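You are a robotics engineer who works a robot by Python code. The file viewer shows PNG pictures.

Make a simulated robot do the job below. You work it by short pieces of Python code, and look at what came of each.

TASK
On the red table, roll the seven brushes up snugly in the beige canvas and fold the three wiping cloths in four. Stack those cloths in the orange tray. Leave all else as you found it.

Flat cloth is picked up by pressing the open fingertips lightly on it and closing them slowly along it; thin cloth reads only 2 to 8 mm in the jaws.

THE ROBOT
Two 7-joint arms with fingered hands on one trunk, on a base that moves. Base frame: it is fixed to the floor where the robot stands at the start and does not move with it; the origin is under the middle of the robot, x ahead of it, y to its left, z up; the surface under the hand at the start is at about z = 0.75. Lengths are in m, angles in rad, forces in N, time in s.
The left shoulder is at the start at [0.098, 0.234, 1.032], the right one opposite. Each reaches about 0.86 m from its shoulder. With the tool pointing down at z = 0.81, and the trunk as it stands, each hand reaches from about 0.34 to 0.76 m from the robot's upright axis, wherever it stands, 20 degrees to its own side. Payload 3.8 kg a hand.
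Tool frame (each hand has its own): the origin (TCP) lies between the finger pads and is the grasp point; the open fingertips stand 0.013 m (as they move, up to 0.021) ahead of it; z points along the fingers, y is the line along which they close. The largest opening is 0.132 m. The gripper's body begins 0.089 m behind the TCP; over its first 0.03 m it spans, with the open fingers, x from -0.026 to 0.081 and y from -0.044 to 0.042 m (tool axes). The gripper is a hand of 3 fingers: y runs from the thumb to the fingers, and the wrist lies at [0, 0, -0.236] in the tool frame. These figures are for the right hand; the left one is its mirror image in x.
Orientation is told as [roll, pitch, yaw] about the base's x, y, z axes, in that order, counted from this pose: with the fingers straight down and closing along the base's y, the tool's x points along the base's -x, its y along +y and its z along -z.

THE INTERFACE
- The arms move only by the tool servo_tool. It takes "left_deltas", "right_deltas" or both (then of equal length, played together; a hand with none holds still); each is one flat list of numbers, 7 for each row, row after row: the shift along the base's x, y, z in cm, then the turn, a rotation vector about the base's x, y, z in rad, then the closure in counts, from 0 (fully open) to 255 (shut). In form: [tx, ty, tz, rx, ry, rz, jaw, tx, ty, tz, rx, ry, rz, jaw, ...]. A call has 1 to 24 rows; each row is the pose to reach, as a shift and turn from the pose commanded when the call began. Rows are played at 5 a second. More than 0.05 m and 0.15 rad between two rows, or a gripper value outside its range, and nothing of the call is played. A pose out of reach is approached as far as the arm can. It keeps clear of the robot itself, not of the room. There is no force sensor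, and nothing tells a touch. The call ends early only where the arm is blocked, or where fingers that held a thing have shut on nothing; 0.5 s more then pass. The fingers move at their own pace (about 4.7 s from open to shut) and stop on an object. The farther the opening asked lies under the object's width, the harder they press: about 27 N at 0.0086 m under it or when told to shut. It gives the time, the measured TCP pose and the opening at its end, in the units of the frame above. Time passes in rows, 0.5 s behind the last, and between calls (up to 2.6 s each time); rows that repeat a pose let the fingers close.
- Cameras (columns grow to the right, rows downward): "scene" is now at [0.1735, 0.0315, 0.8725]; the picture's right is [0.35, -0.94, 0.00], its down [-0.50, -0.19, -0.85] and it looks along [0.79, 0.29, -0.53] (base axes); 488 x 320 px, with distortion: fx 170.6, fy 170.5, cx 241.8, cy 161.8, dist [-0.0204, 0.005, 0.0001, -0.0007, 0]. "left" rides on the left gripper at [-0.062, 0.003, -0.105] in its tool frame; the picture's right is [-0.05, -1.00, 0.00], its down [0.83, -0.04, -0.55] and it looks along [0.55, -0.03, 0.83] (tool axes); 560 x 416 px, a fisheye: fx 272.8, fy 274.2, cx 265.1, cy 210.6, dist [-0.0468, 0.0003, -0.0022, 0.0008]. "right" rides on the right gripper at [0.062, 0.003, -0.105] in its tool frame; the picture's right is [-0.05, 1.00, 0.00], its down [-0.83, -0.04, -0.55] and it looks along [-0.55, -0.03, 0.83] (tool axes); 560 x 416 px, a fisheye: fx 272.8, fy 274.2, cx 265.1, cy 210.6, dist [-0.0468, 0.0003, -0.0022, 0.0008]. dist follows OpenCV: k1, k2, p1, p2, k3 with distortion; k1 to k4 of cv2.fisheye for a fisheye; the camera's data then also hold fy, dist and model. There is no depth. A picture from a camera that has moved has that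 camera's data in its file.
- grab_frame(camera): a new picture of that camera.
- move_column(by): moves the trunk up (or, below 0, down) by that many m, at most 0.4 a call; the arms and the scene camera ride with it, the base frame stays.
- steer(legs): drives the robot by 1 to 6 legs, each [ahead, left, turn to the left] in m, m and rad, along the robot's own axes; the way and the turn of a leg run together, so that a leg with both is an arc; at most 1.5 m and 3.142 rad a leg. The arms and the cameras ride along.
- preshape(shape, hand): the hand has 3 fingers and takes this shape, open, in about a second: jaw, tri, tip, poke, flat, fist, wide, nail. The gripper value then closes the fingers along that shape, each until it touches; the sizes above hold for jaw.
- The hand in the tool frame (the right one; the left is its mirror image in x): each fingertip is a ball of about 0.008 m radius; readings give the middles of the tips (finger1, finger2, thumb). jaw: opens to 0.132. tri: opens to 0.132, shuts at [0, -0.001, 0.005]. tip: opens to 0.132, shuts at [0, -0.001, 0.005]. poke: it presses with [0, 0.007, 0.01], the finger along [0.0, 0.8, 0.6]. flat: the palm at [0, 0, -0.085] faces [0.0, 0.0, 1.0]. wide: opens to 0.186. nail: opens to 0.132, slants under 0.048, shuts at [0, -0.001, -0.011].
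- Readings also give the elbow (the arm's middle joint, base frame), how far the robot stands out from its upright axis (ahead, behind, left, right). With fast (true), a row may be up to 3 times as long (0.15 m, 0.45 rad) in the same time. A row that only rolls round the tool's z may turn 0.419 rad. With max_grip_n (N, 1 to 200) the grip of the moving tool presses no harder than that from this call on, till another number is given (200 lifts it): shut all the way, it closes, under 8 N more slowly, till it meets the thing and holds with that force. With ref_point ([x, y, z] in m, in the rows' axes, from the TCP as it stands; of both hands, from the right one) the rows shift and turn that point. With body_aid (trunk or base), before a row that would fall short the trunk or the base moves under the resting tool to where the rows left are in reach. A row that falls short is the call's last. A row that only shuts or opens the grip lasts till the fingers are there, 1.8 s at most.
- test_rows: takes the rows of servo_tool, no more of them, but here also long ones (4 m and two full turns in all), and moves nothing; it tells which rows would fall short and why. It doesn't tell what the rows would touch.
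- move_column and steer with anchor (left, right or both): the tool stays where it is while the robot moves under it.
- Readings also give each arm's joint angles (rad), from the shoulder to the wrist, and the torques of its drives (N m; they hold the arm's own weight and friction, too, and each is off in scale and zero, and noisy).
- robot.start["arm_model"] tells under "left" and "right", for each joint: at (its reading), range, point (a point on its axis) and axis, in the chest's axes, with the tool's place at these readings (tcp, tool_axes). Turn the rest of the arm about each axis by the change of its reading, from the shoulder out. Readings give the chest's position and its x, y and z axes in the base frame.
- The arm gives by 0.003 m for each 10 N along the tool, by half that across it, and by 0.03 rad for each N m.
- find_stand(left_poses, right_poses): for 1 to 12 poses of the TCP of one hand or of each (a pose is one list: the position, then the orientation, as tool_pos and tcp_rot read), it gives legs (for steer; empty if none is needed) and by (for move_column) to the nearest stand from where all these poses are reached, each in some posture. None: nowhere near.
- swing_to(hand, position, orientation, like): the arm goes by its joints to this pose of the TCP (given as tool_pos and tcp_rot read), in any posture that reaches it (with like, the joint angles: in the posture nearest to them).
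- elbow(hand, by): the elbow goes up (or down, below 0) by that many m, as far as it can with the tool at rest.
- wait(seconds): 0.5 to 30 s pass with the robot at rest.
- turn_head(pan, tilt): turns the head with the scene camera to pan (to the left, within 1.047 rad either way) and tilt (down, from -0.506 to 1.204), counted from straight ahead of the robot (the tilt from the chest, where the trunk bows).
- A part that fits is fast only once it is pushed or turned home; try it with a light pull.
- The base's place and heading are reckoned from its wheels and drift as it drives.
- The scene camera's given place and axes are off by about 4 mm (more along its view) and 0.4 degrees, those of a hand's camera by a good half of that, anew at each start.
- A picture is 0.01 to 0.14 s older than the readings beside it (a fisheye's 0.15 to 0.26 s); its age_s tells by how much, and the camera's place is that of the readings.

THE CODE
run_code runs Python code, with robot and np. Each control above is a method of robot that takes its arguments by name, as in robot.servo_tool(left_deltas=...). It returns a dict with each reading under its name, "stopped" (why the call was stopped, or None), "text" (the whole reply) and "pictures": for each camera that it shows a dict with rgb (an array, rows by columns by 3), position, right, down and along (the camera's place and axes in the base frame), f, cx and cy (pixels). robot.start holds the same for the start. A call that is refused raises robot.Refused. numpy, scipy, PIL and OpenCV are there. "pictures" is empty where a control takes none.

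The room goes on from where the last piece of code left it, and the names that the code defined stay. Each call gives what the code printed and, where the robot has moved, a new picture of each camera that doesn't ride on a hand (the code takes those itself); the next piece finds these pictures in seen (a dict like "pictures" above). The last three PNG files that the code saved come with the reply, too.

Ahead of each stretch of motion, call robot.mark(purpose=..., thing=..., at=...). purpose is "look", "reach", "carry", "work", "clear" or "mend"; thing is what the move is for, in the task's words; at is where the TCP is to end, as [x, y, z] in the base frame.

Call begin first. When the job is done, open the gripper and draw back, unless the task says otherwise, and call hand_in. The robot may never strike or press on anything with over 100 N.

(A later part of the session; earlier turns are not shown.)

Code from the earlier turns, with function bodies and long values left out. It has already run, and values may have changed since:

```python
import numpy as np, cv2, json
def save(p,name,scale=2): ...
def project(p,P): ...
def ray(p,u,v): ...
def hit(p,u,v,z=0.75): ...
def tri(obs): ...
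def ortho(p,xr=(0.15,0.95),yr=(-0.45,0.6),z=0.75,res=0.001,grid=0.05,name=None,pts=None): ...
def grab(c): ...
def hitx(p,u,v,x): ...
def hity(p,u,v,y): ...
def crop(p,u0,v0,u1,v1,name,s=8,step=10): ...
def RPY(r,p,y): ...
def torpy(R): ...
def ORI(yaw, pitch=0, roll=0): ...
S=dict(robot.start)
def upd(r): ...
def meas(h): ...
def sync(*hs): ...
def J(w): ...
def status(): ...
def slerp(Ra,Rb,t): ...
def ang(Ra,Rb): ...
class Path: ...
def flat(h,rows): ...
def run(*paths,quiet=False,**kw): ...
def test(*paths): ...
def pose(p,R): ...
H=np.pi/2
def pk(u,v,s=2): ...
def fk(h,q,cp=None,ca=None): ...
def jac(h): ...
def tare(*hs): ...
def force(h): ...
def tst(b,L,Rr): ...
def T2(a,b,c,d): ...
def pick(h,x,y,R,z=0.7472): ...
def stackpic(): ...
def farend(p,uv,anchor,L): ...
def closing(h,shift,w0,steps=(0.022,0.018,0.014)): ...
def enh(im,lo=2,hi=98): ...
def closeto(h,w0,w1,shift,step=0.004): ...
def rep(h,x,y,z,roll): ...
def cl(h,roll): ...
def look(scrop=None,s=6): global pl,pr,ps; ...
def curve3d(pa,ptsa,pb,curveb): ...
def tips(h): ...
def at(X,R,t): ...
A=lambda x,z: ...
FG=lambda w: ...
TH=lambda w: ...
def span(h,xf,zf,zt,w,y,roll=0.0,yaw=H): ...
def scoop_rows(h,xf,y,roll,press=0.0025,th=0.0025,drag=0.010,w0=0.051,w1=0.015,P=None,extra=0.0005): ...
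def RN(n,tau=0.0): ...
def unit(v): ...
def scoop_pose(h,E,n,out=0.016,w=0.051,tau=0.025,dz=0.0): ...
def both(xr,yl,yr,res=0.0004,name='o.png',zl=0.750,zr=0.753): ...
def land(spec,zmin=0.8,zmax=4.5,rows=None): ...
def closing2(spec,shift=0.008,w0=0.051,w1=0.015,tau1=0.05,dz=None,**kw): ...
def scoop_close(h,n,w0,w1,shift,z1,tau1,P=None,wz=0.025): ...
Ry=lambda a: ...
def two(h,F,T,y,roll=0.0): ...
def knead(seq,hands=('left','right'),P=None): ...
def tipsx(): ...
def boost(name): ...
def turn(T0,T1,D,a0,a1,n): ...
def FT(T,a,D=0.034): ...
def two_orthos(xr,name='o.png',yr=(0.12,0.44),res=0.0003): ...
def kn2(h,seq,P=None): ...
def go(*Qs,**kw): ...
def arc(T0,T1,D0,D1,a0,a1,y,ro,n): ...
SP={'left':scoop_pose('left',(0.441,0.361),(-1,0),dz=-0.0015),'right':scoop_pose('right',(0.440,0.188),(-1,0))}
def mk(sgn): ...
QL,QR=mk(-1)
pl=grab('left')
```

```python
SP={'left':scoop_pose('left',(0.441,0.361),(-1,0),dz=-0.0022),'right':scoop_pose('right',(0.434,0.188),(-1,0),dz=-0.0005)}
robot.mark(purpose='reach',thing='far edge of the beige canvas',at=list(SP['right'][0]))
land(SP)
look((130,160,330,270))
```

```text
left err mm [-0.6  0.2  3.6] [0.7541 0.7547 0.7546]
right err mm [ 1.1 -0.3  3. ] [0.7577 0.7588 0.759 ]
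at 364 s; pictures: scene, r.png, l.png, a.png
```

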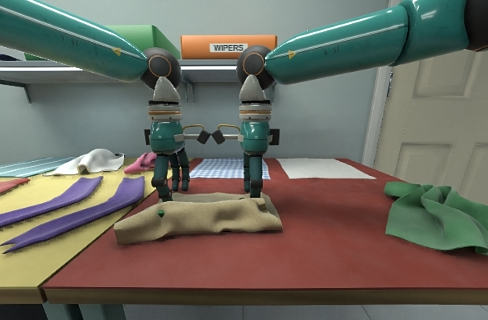

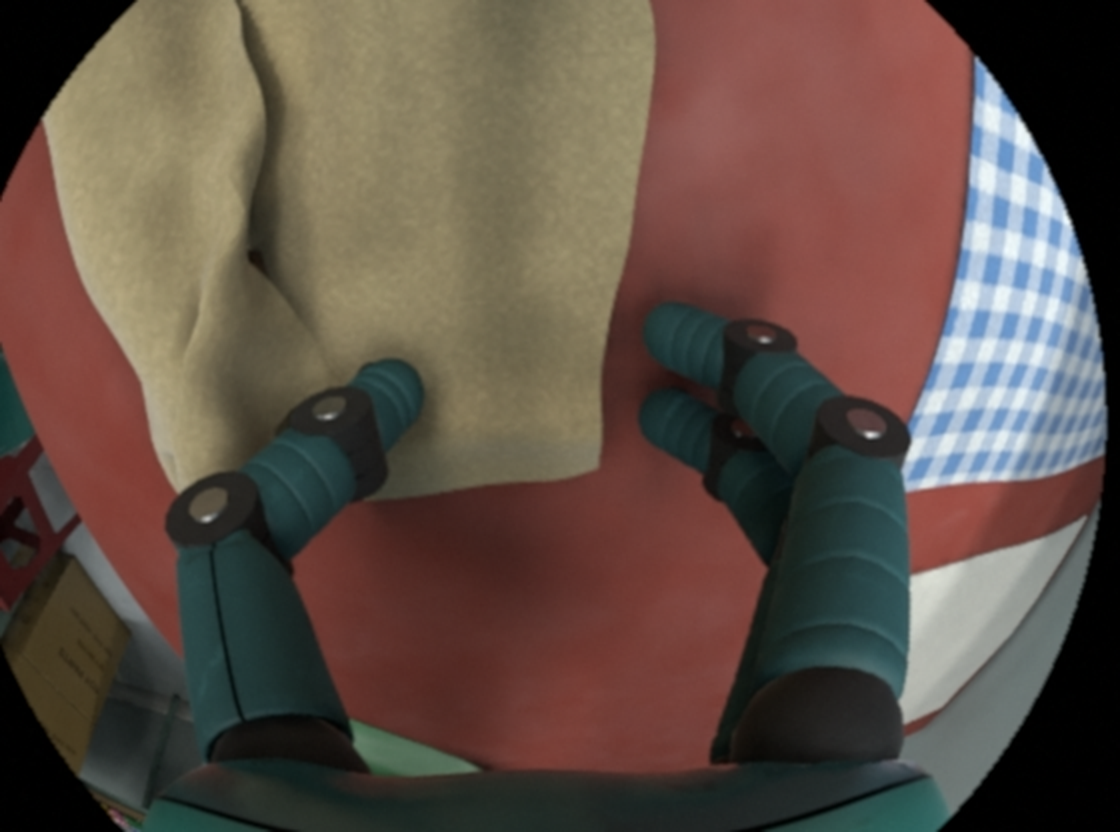

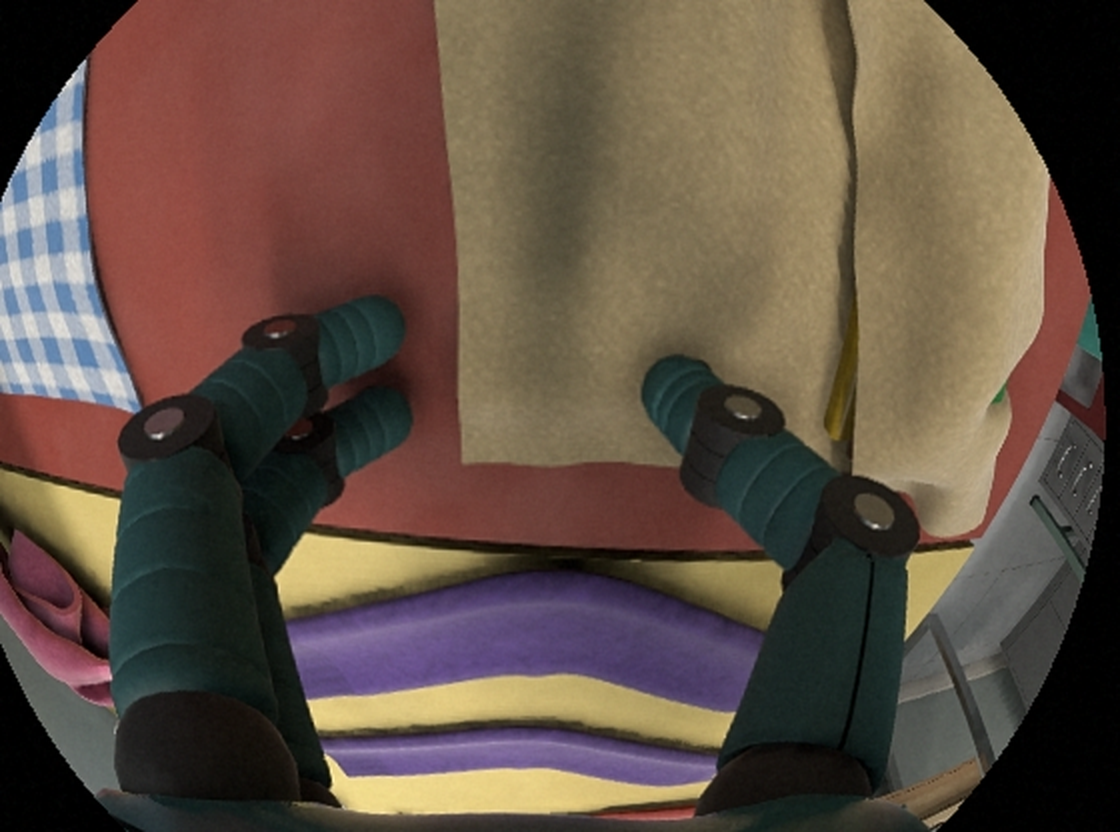

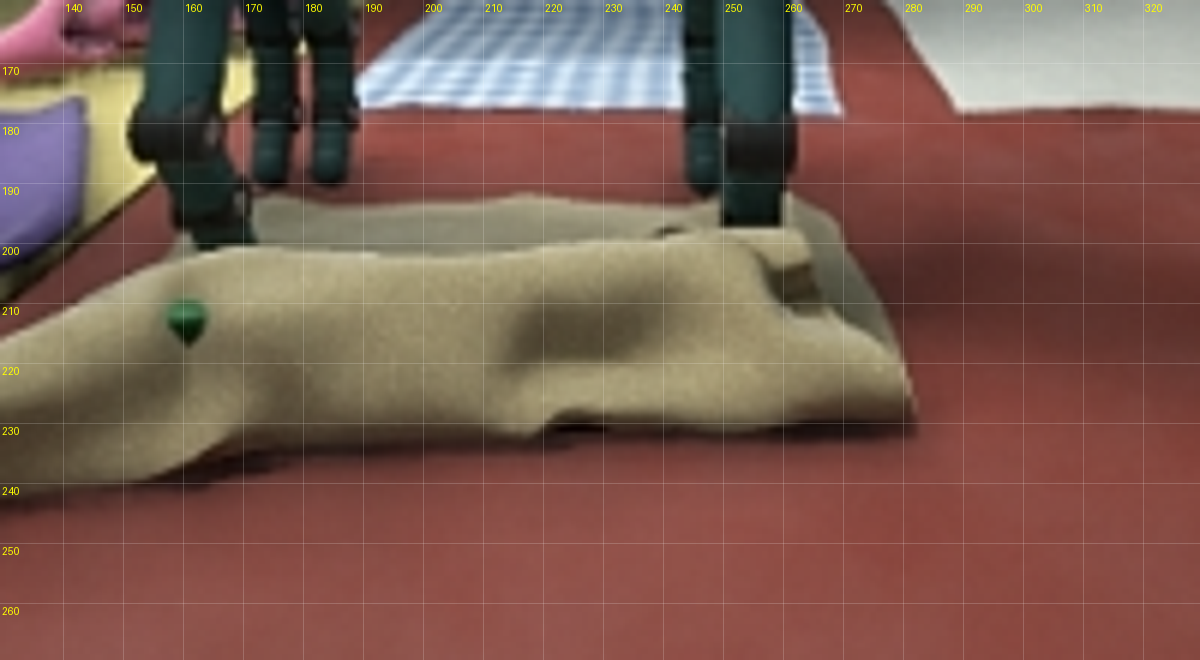

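```python
robot.mark(purpose='reach',thing='far edge of the beige canvas',at=[0.408,0.188,0.760])
closing2({'left':(-1,0),'right':(-1,0)},shift=0.010,max_grip_n=20)
tipsx()
look((130,160,330,270))
```

```text
left pos [0.414  0.3607 0.7562] err [ 0.5 -0.3  0.5] z [ 0.05 -0.   -1.  ] y [ 1.   -0.    0.05] w 0.0115 q [ 2.01  1.09 -1.57  1.87 -1.58  1.28 -1.92] elb [0.273, 0.6186, 1.0711]
right pos [0.4078 0.1882 0.7596] err [ 1.3  0.2 -0.8] z [ 0.05  0.   -1.  ] y [ 1.   -0.    0.05] w 0.0121 q [ 2.01  0.78 -1.46  1.72 -1.61  1.39 -1.74] elb [0.3138, -0.0949, 1.0469]
t 366.7 base [-0.0994, 0.2149, 0.002] chest [-0.049, 0.2147, 1.0372] stopped None
left F 0.4222 0.0069 T 0.407 0.0086
right F 0.4156 0.0071 T 0.4016 0.008
at 367 s; pictures: scene, r.png, l.png, a.png
```

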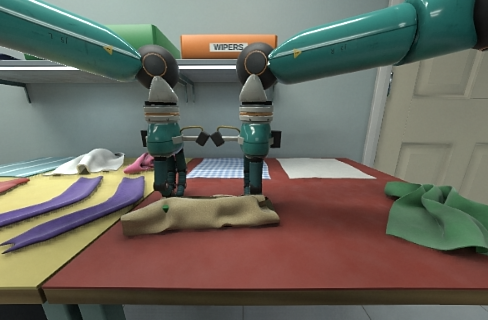

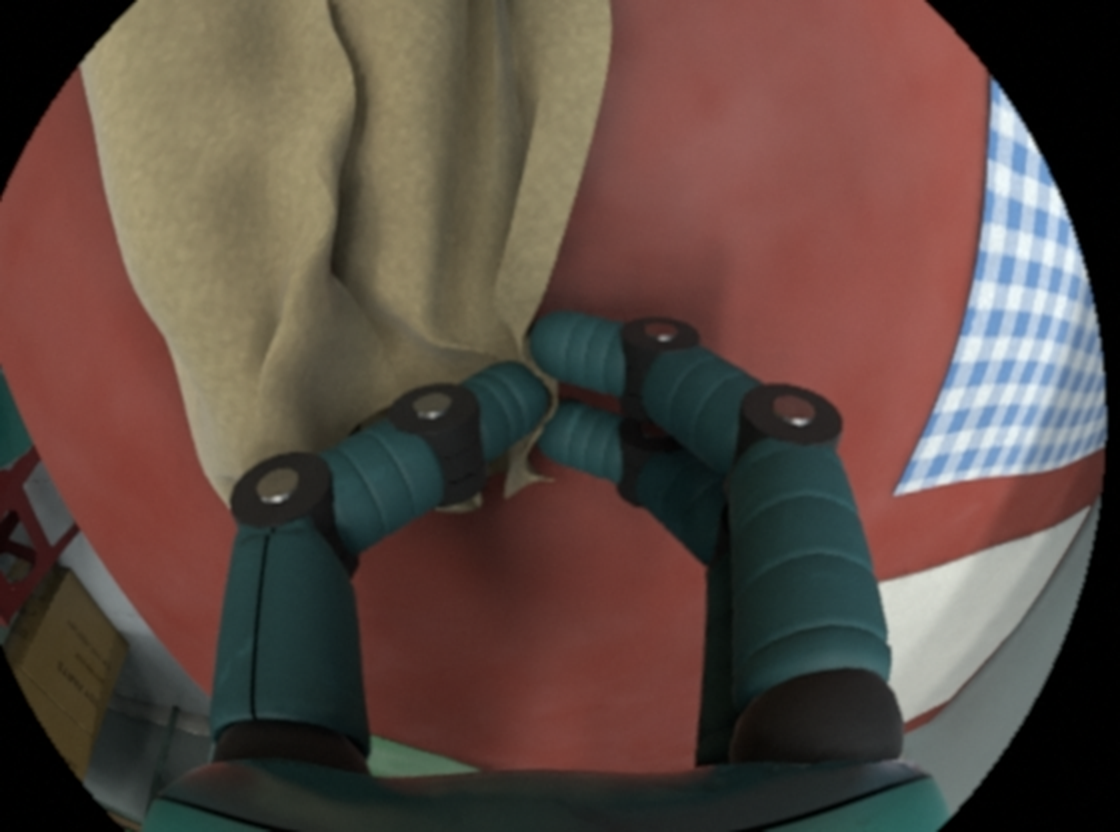

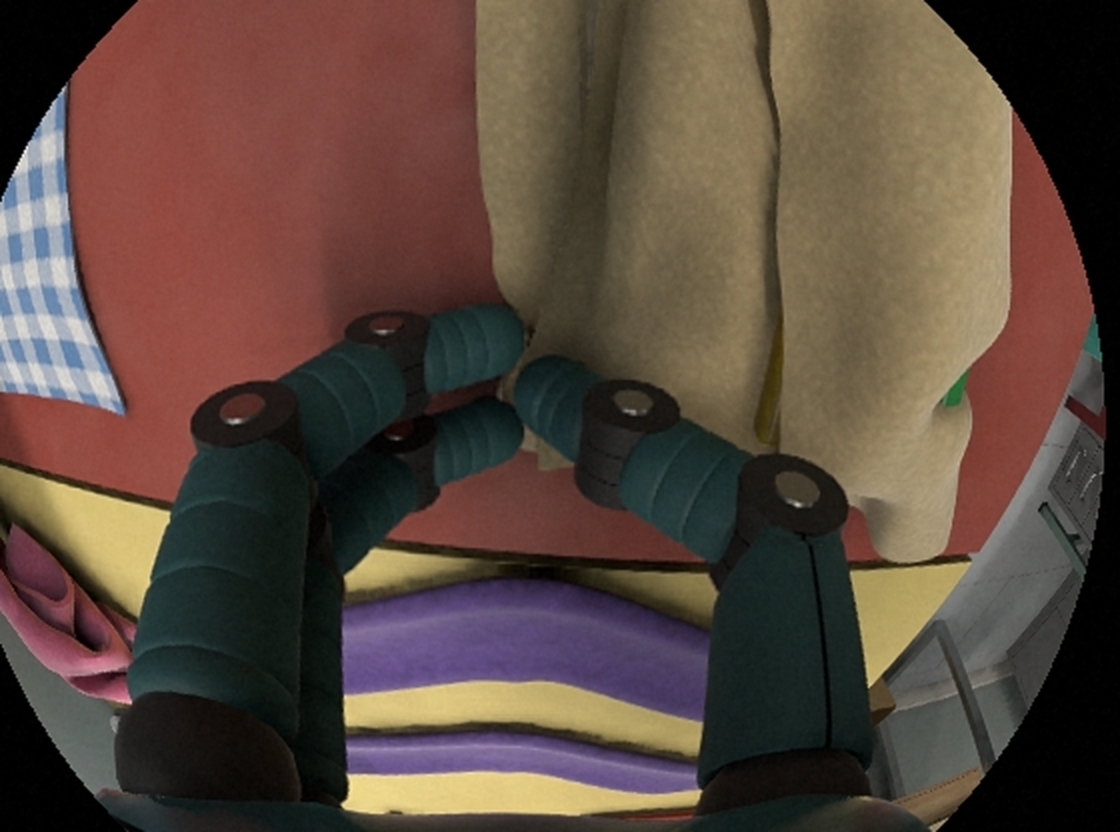

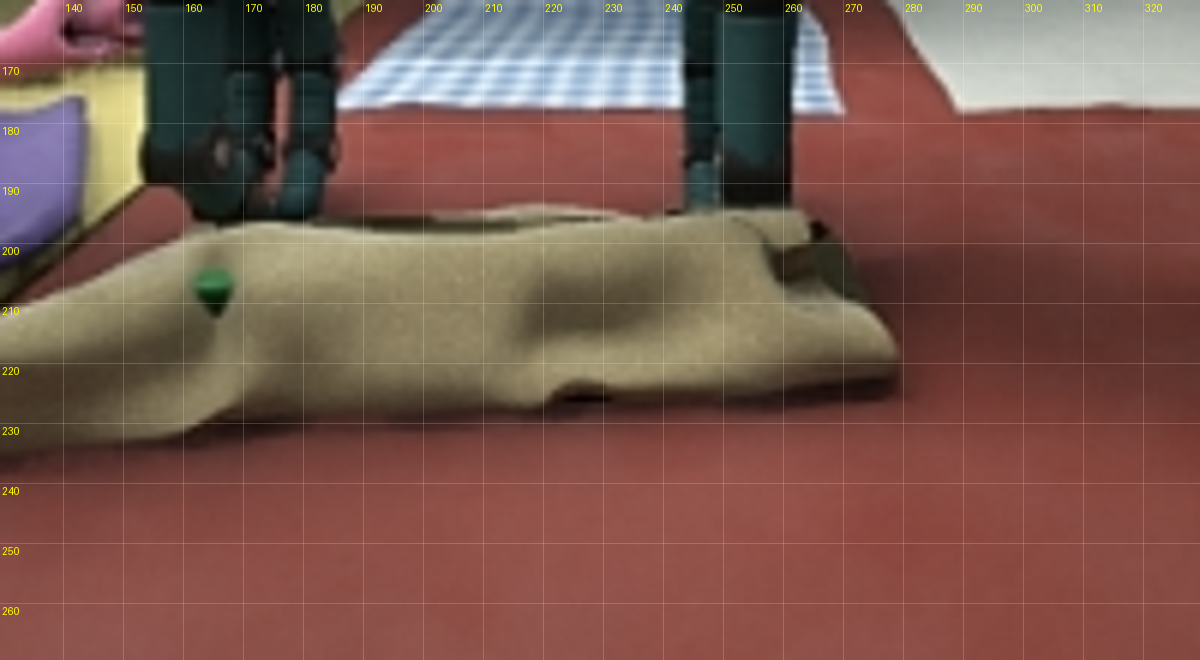

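```python
robot.mark(purpose='work',thing='beige canvas',at=[0.402,0.188,0.785])
Ps=[Path(h).hold(3,j=255).to(d=(-0.006,0,0.022),n=4) for h in ('left','right')]
run(*Ps,max_grip_n=20)
look((130,160,330,270))
```

```text
left pos [0.4079 0.3609 0.7757] err [ 0.4 -0.1 -2. ] z [ 0.05  0.   -1.  ] y [1.   0.   0.05] w 0.0 q [ 2.04  1.12 -1.54  1.9  -1.56  1.31 -1.91] elb [0.269, 0.6229, 1.0808]
right pos [0.4012 0.1882 0.7799] err [ 0.7  0.2 -2.5] z [ 0.05  0.   -1.  ] y [ 1.   -0.    0.05] w 0.0025 q [ 2.04  0.79 -1.44  1.75 -1.58  1.42 -1.72] elb [0.3132, -0.0992, 1.057]
t 369.3 base [-0.0994, 0.2149, 0.002] chest [-0.0485, 0.2149, 1.0372] stopped None
at 369 s; pictures: scene, r.png, l.png, a.png
```

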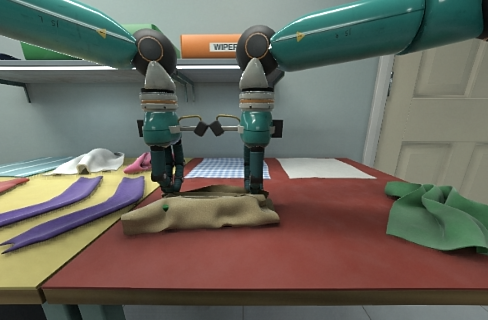

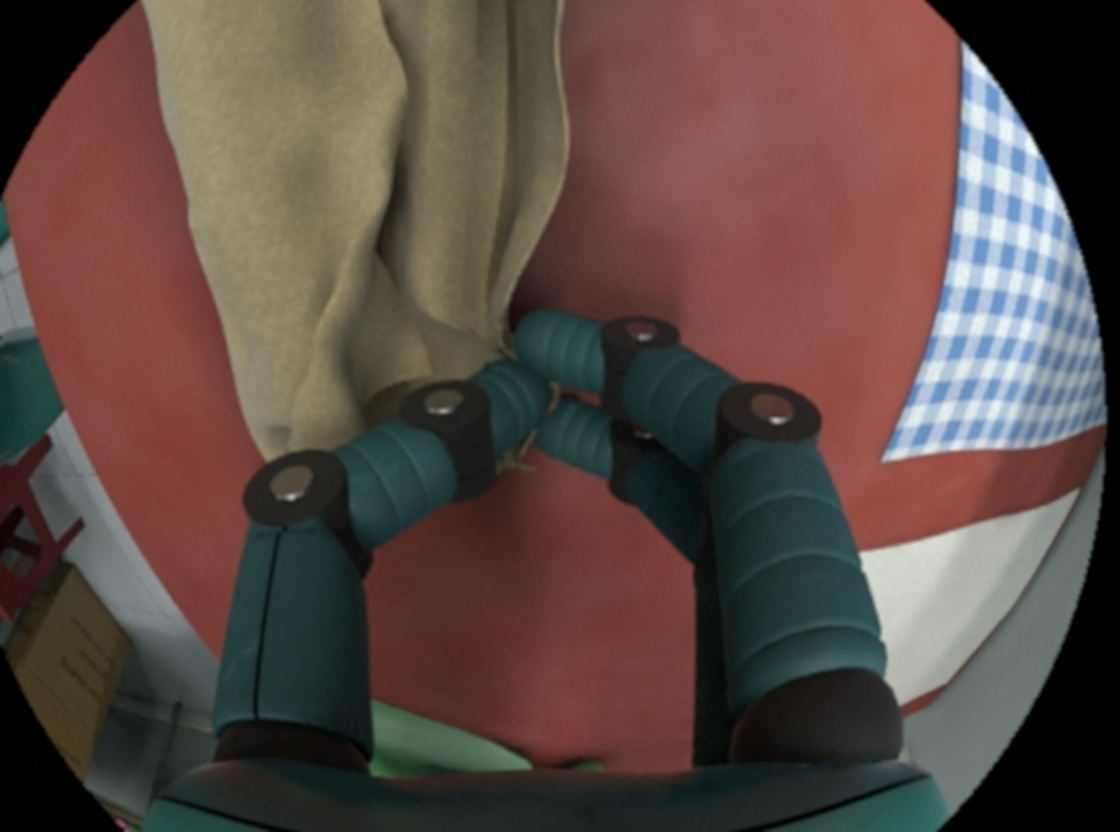

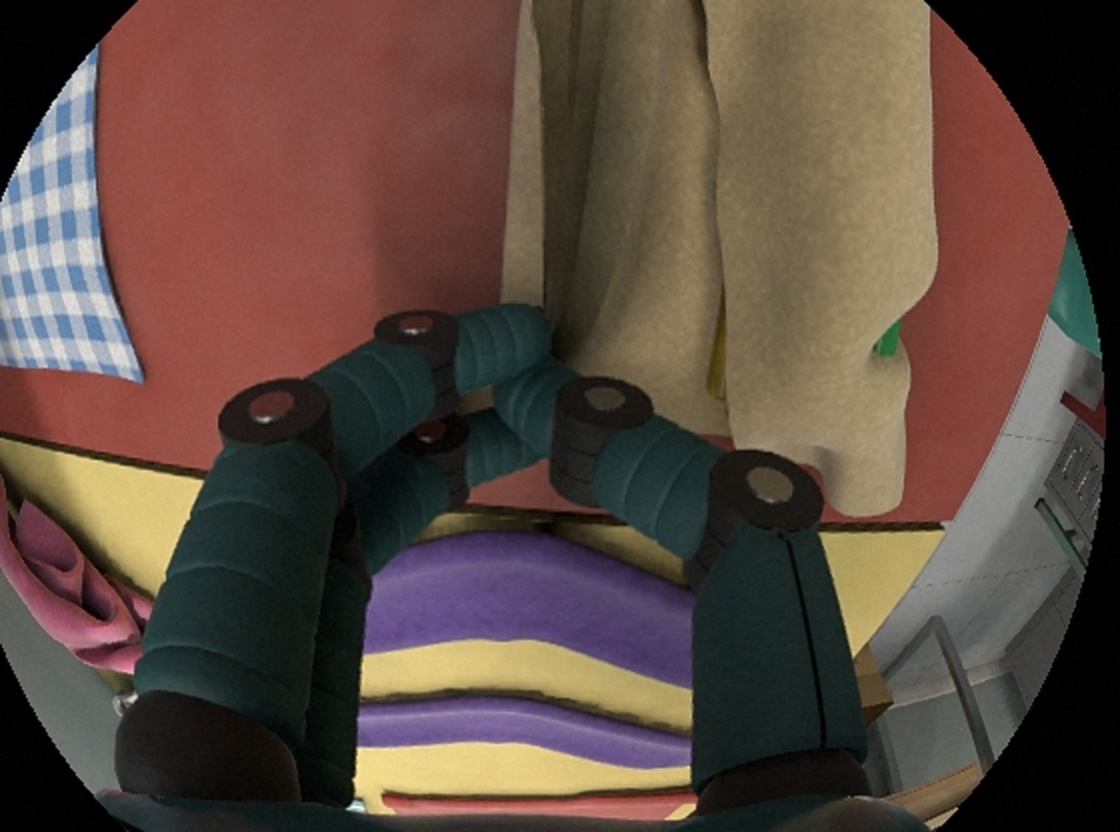

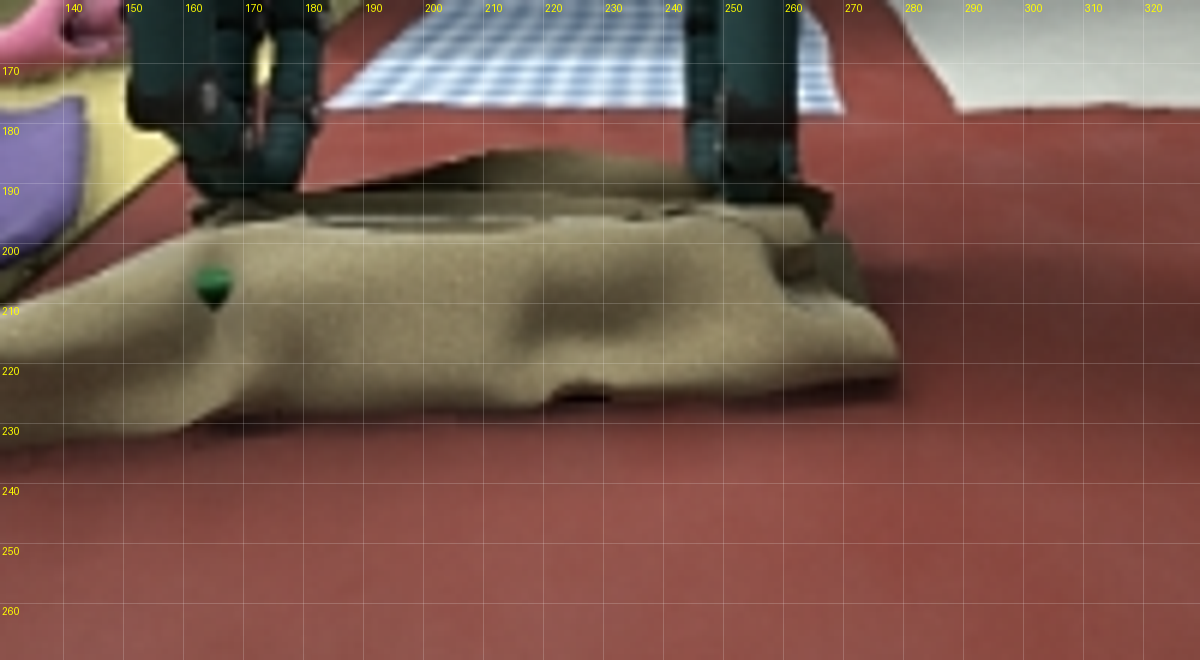

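```python
both((0.29,0.47),(0.28,0.43),(0.13,0.28),res=0.0003)
crop(pl,200,0,420,260,'b.png',s=4); boost('b.png')
```

```text
at 369 s; pictures: _2.png, o.png, b.png
```

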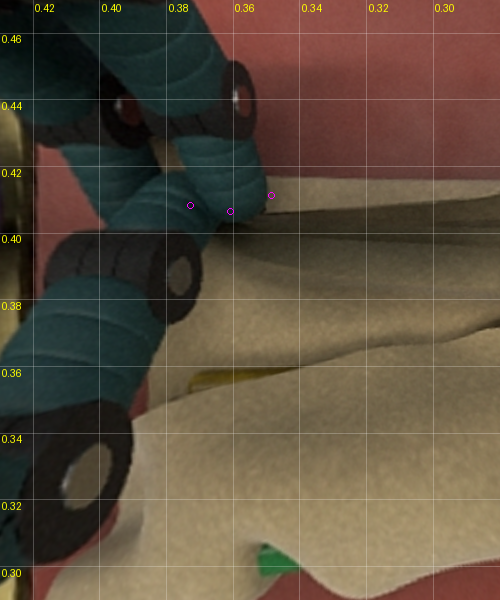

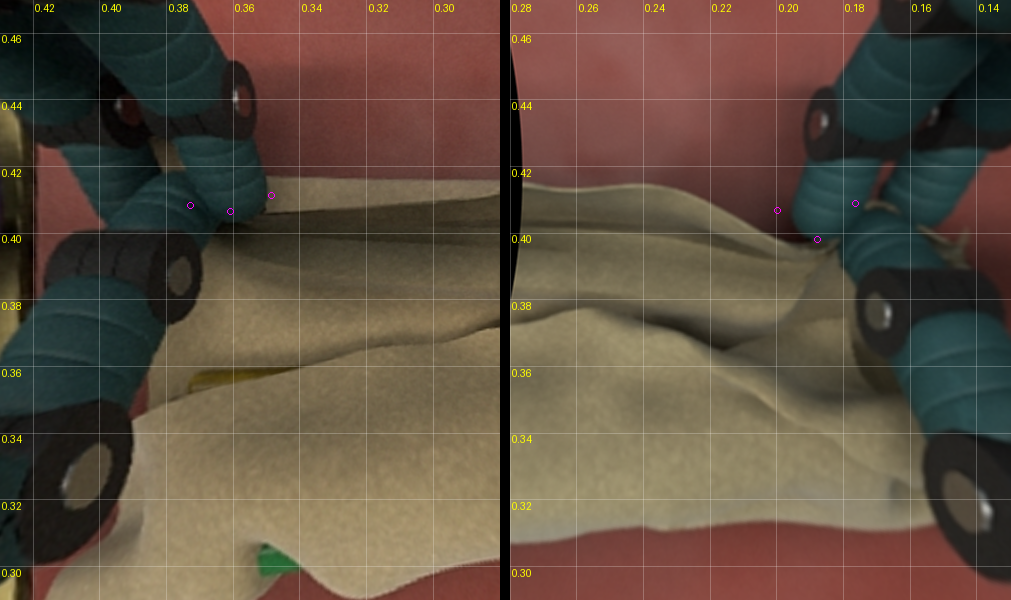

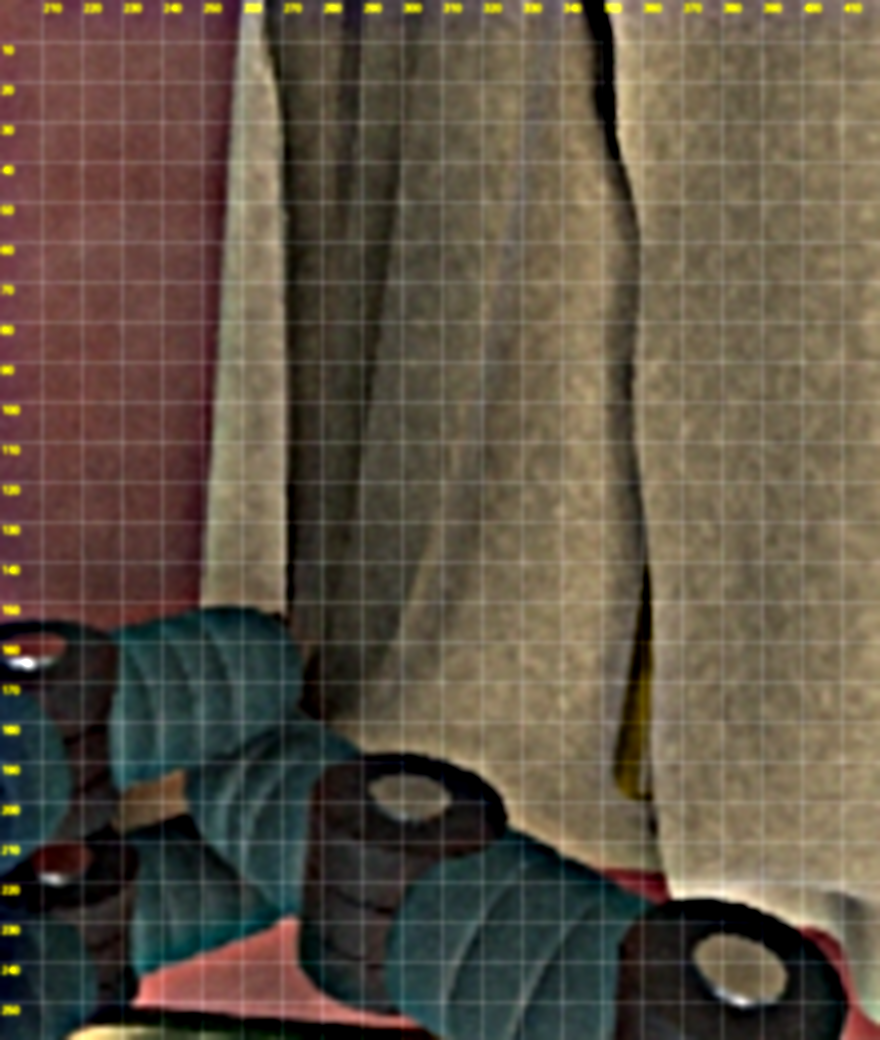

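```python
robot.mark(purpose='mend',thing='far edge of the beige canvas',at=[0.406,0.361,0.7555])
P=Path('left').to((0.411,0.361,0.783),RN((-1,0),0.025),J(0.042),n=8).to((0.411,0.361,0.762),n=2).to((0.411,0.361,0.7555),n=2)
P=scoop_close('left',(-1,0),0.042,0.014,0.006,0.7555,0.04,P=P)
run(P,max_grip_n=20)
look((130,160,330,270))
```

```text
left pos [0.4061 0.3603 0.758 ] err [ 1.1 -0.7  2.5] z [ 0.04 -0.01 -1.  ] y [1.   0.   0.04] w 0.0128 q [ 2.    1.11 -1.55  1.9  -1.59  1.29 -1.9 ] elb [0.2709, 0.6219, 1.0702]
right pos [0.4014 0.1878 0.7798] err [ 0.9 -0.2 -2.6] z [ 0.05  0.   -1.  ] y [ 1.   -0.    0.05] w 0.002 q [ 2.04  0.79 -1.44  1.75 -1.58  1.42 -1.73] elb [0.3132, -0.0992, 1.057]
t 373.8 base [-0.0994, 0.2149, 0.002] chest [-0.0489, 0.215, 1.0373] stopped None
at 374 s; pictures: scene, r.png, l.png, a.png
```

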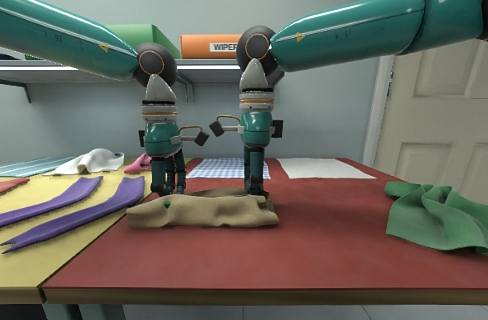

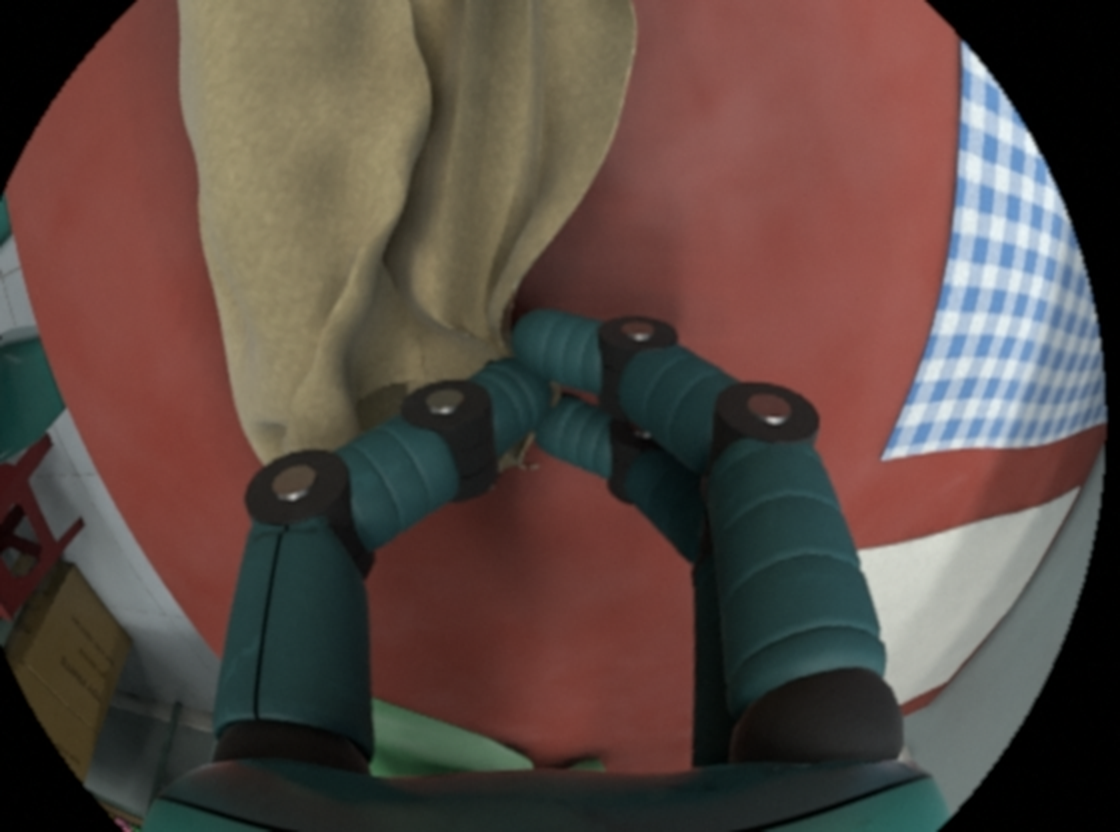

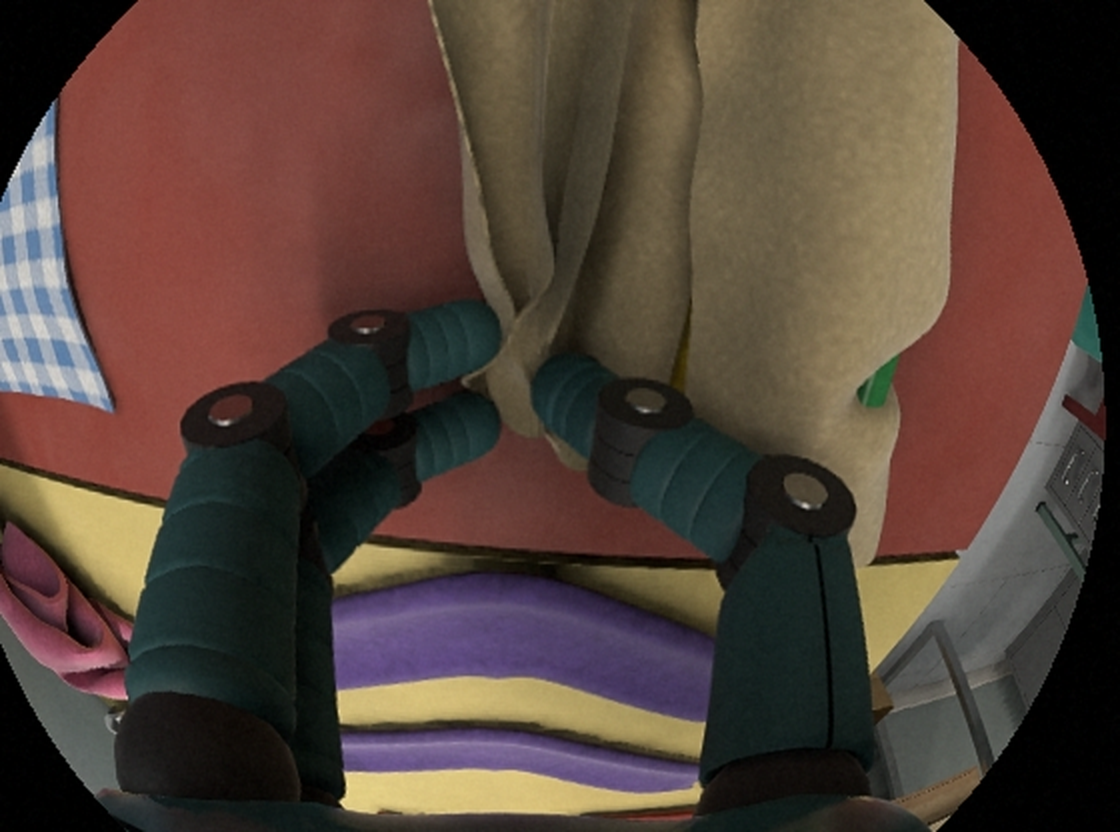

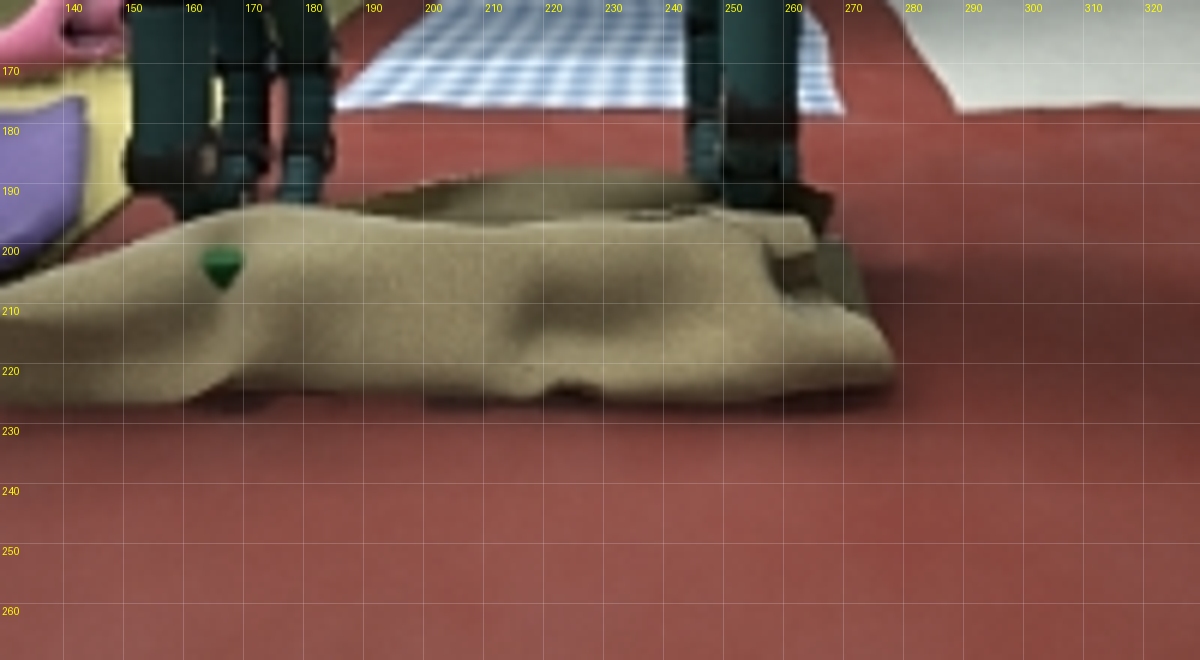

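```python
robot.mark(purpose='work',thing='beige canvas',at=[0.385,0.188,0.795])
PL=Path('left').hold(3,j=255).to((0.399,0.361,0.778),RN((-1,0),0.10),n=4).to((0.384,0.361,0.792),RN((-1,0),0.25),n=4)
PR=Path('right').hold(7).to((0.384,0.188,0.796),RN((-1,0),0.25),n=4)
run(PL,PR,max_grip_n=20)
look((130,150,330,260))
```

```text
left pos [0.3846 0.3609 0.7906] err [ 0.6 -0.1 -1.4] z [ 0.25 -0.   -0.97] y [ 0.97 -0.    0.25] w 0.0067 q [ 2.08  1.2  -1.57  2.18 -1.79  1.29 -1.65] elb [0.254, 0.641, 1.0943]
right pos [0.3855 0.1881 0.7936] err [ 1.5  0.1 -2.4] z [ 0.24  0.   -0.97] y [ 0.97 -0.    0.24] w 0.002 q [ 2.1   0.84 -1.49  1.99 -1.77  1.4  -1.48] elb [0.3089, -0.107, 1.076]
t 376.7 base [-0.0994, 0.2149, 0.002] chest [-0.0475, 0.215, 1.0353] stopped None
at 377 s; pictures: scene, r.png, l.png, a.png
```

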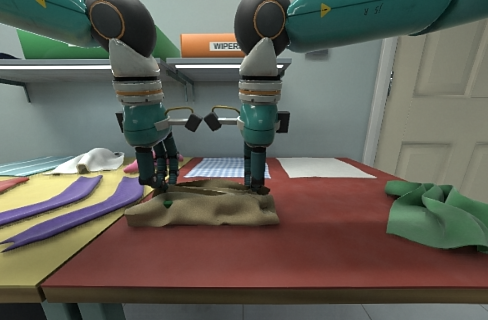

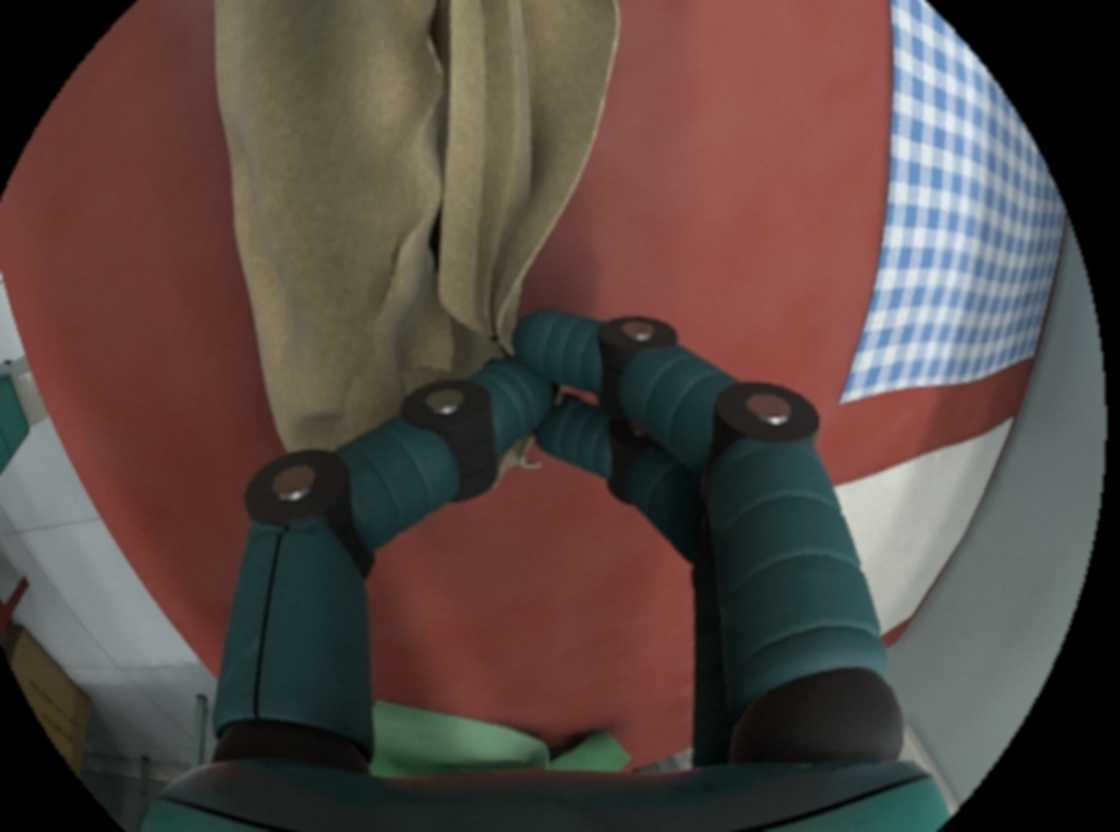

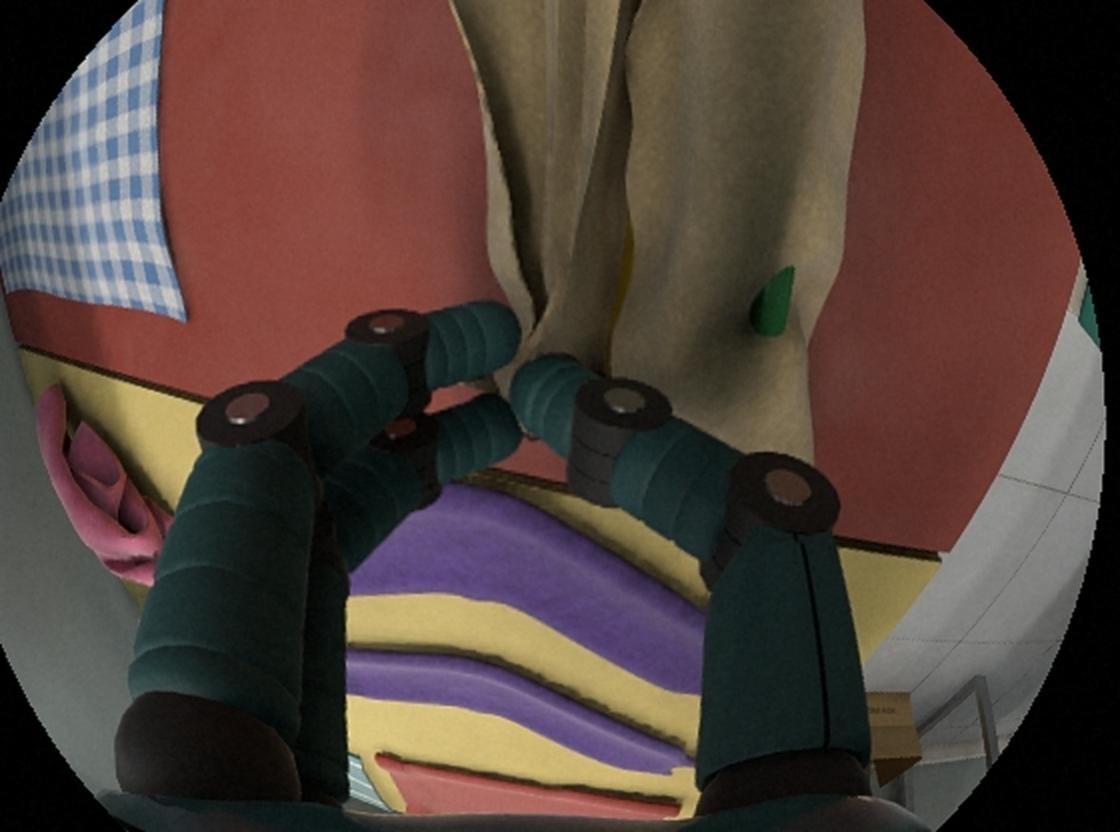

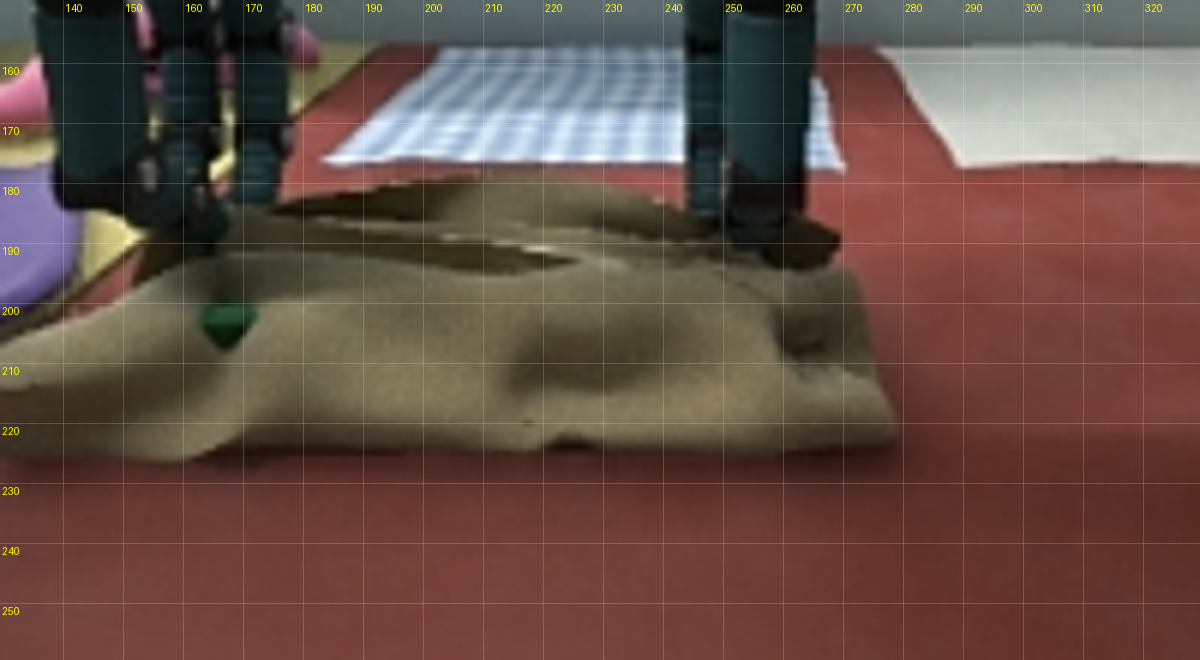

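```python
PL=Path('left').to((0.352,0.361,0.800),RN((-1,0),0.35),n=7,via=[(0.374,0.361,0.806)])
PR=Path('right').to((0.350,0.188,0.802),RN((-1,0),0.35),n=7,via=[(0.374,0.188,0.810)])
r=test(PL,PR)
if 'every row' in r['text']:
    robot.mark(purpose='work',thing='beige canvas',at=[0.350,0.188,0.802])
    run(PL,PR)
    look((130,150,330,260))
```

```text
every row is in reach
left fingertips at the last pose, as now bent (base frame): [[0.362, 0.349, 0.797], [0.361, 0.373, 0.798], [0.348, 0.361, 0.795]]
right fingertips at the last pose, as now bent (base frame): [[0.356, 0.199, 0.798], [0.359, 0.175, 0.798], [0.348, 0.187, 0.797]]
left pos [0.3522 0.3613 0.7981] err [ 0.2  0.3 -1.9] z [ 0.34  0.   -0.94] y [ 0.94 -0.    0.34] w 0.0067 q [ 2.08  1.23 -1.57  2.38 -1.93  1.34 -1.46] elb [0.2481, 0.649, 1.096]
right pos [0.3509 0.1875 0.7993] err [ 0.9 -0.5 -2.7] z [ 0.34 -0.   -0.94] y [ 0.94 -0.    0.34] w 0.002 q [ 2.12  0.83 -1.5   2.18 -1.89  1.46 -1.28] elb [0.31, -0.1028, 1.0811]
t 378.7 base [-0.0994, 0.2149, 0.002] chest [-0.0476, 0.2149, 1.0353] stopped None
at 379 s; pictures: scene, r.png, l.png, a.png
```

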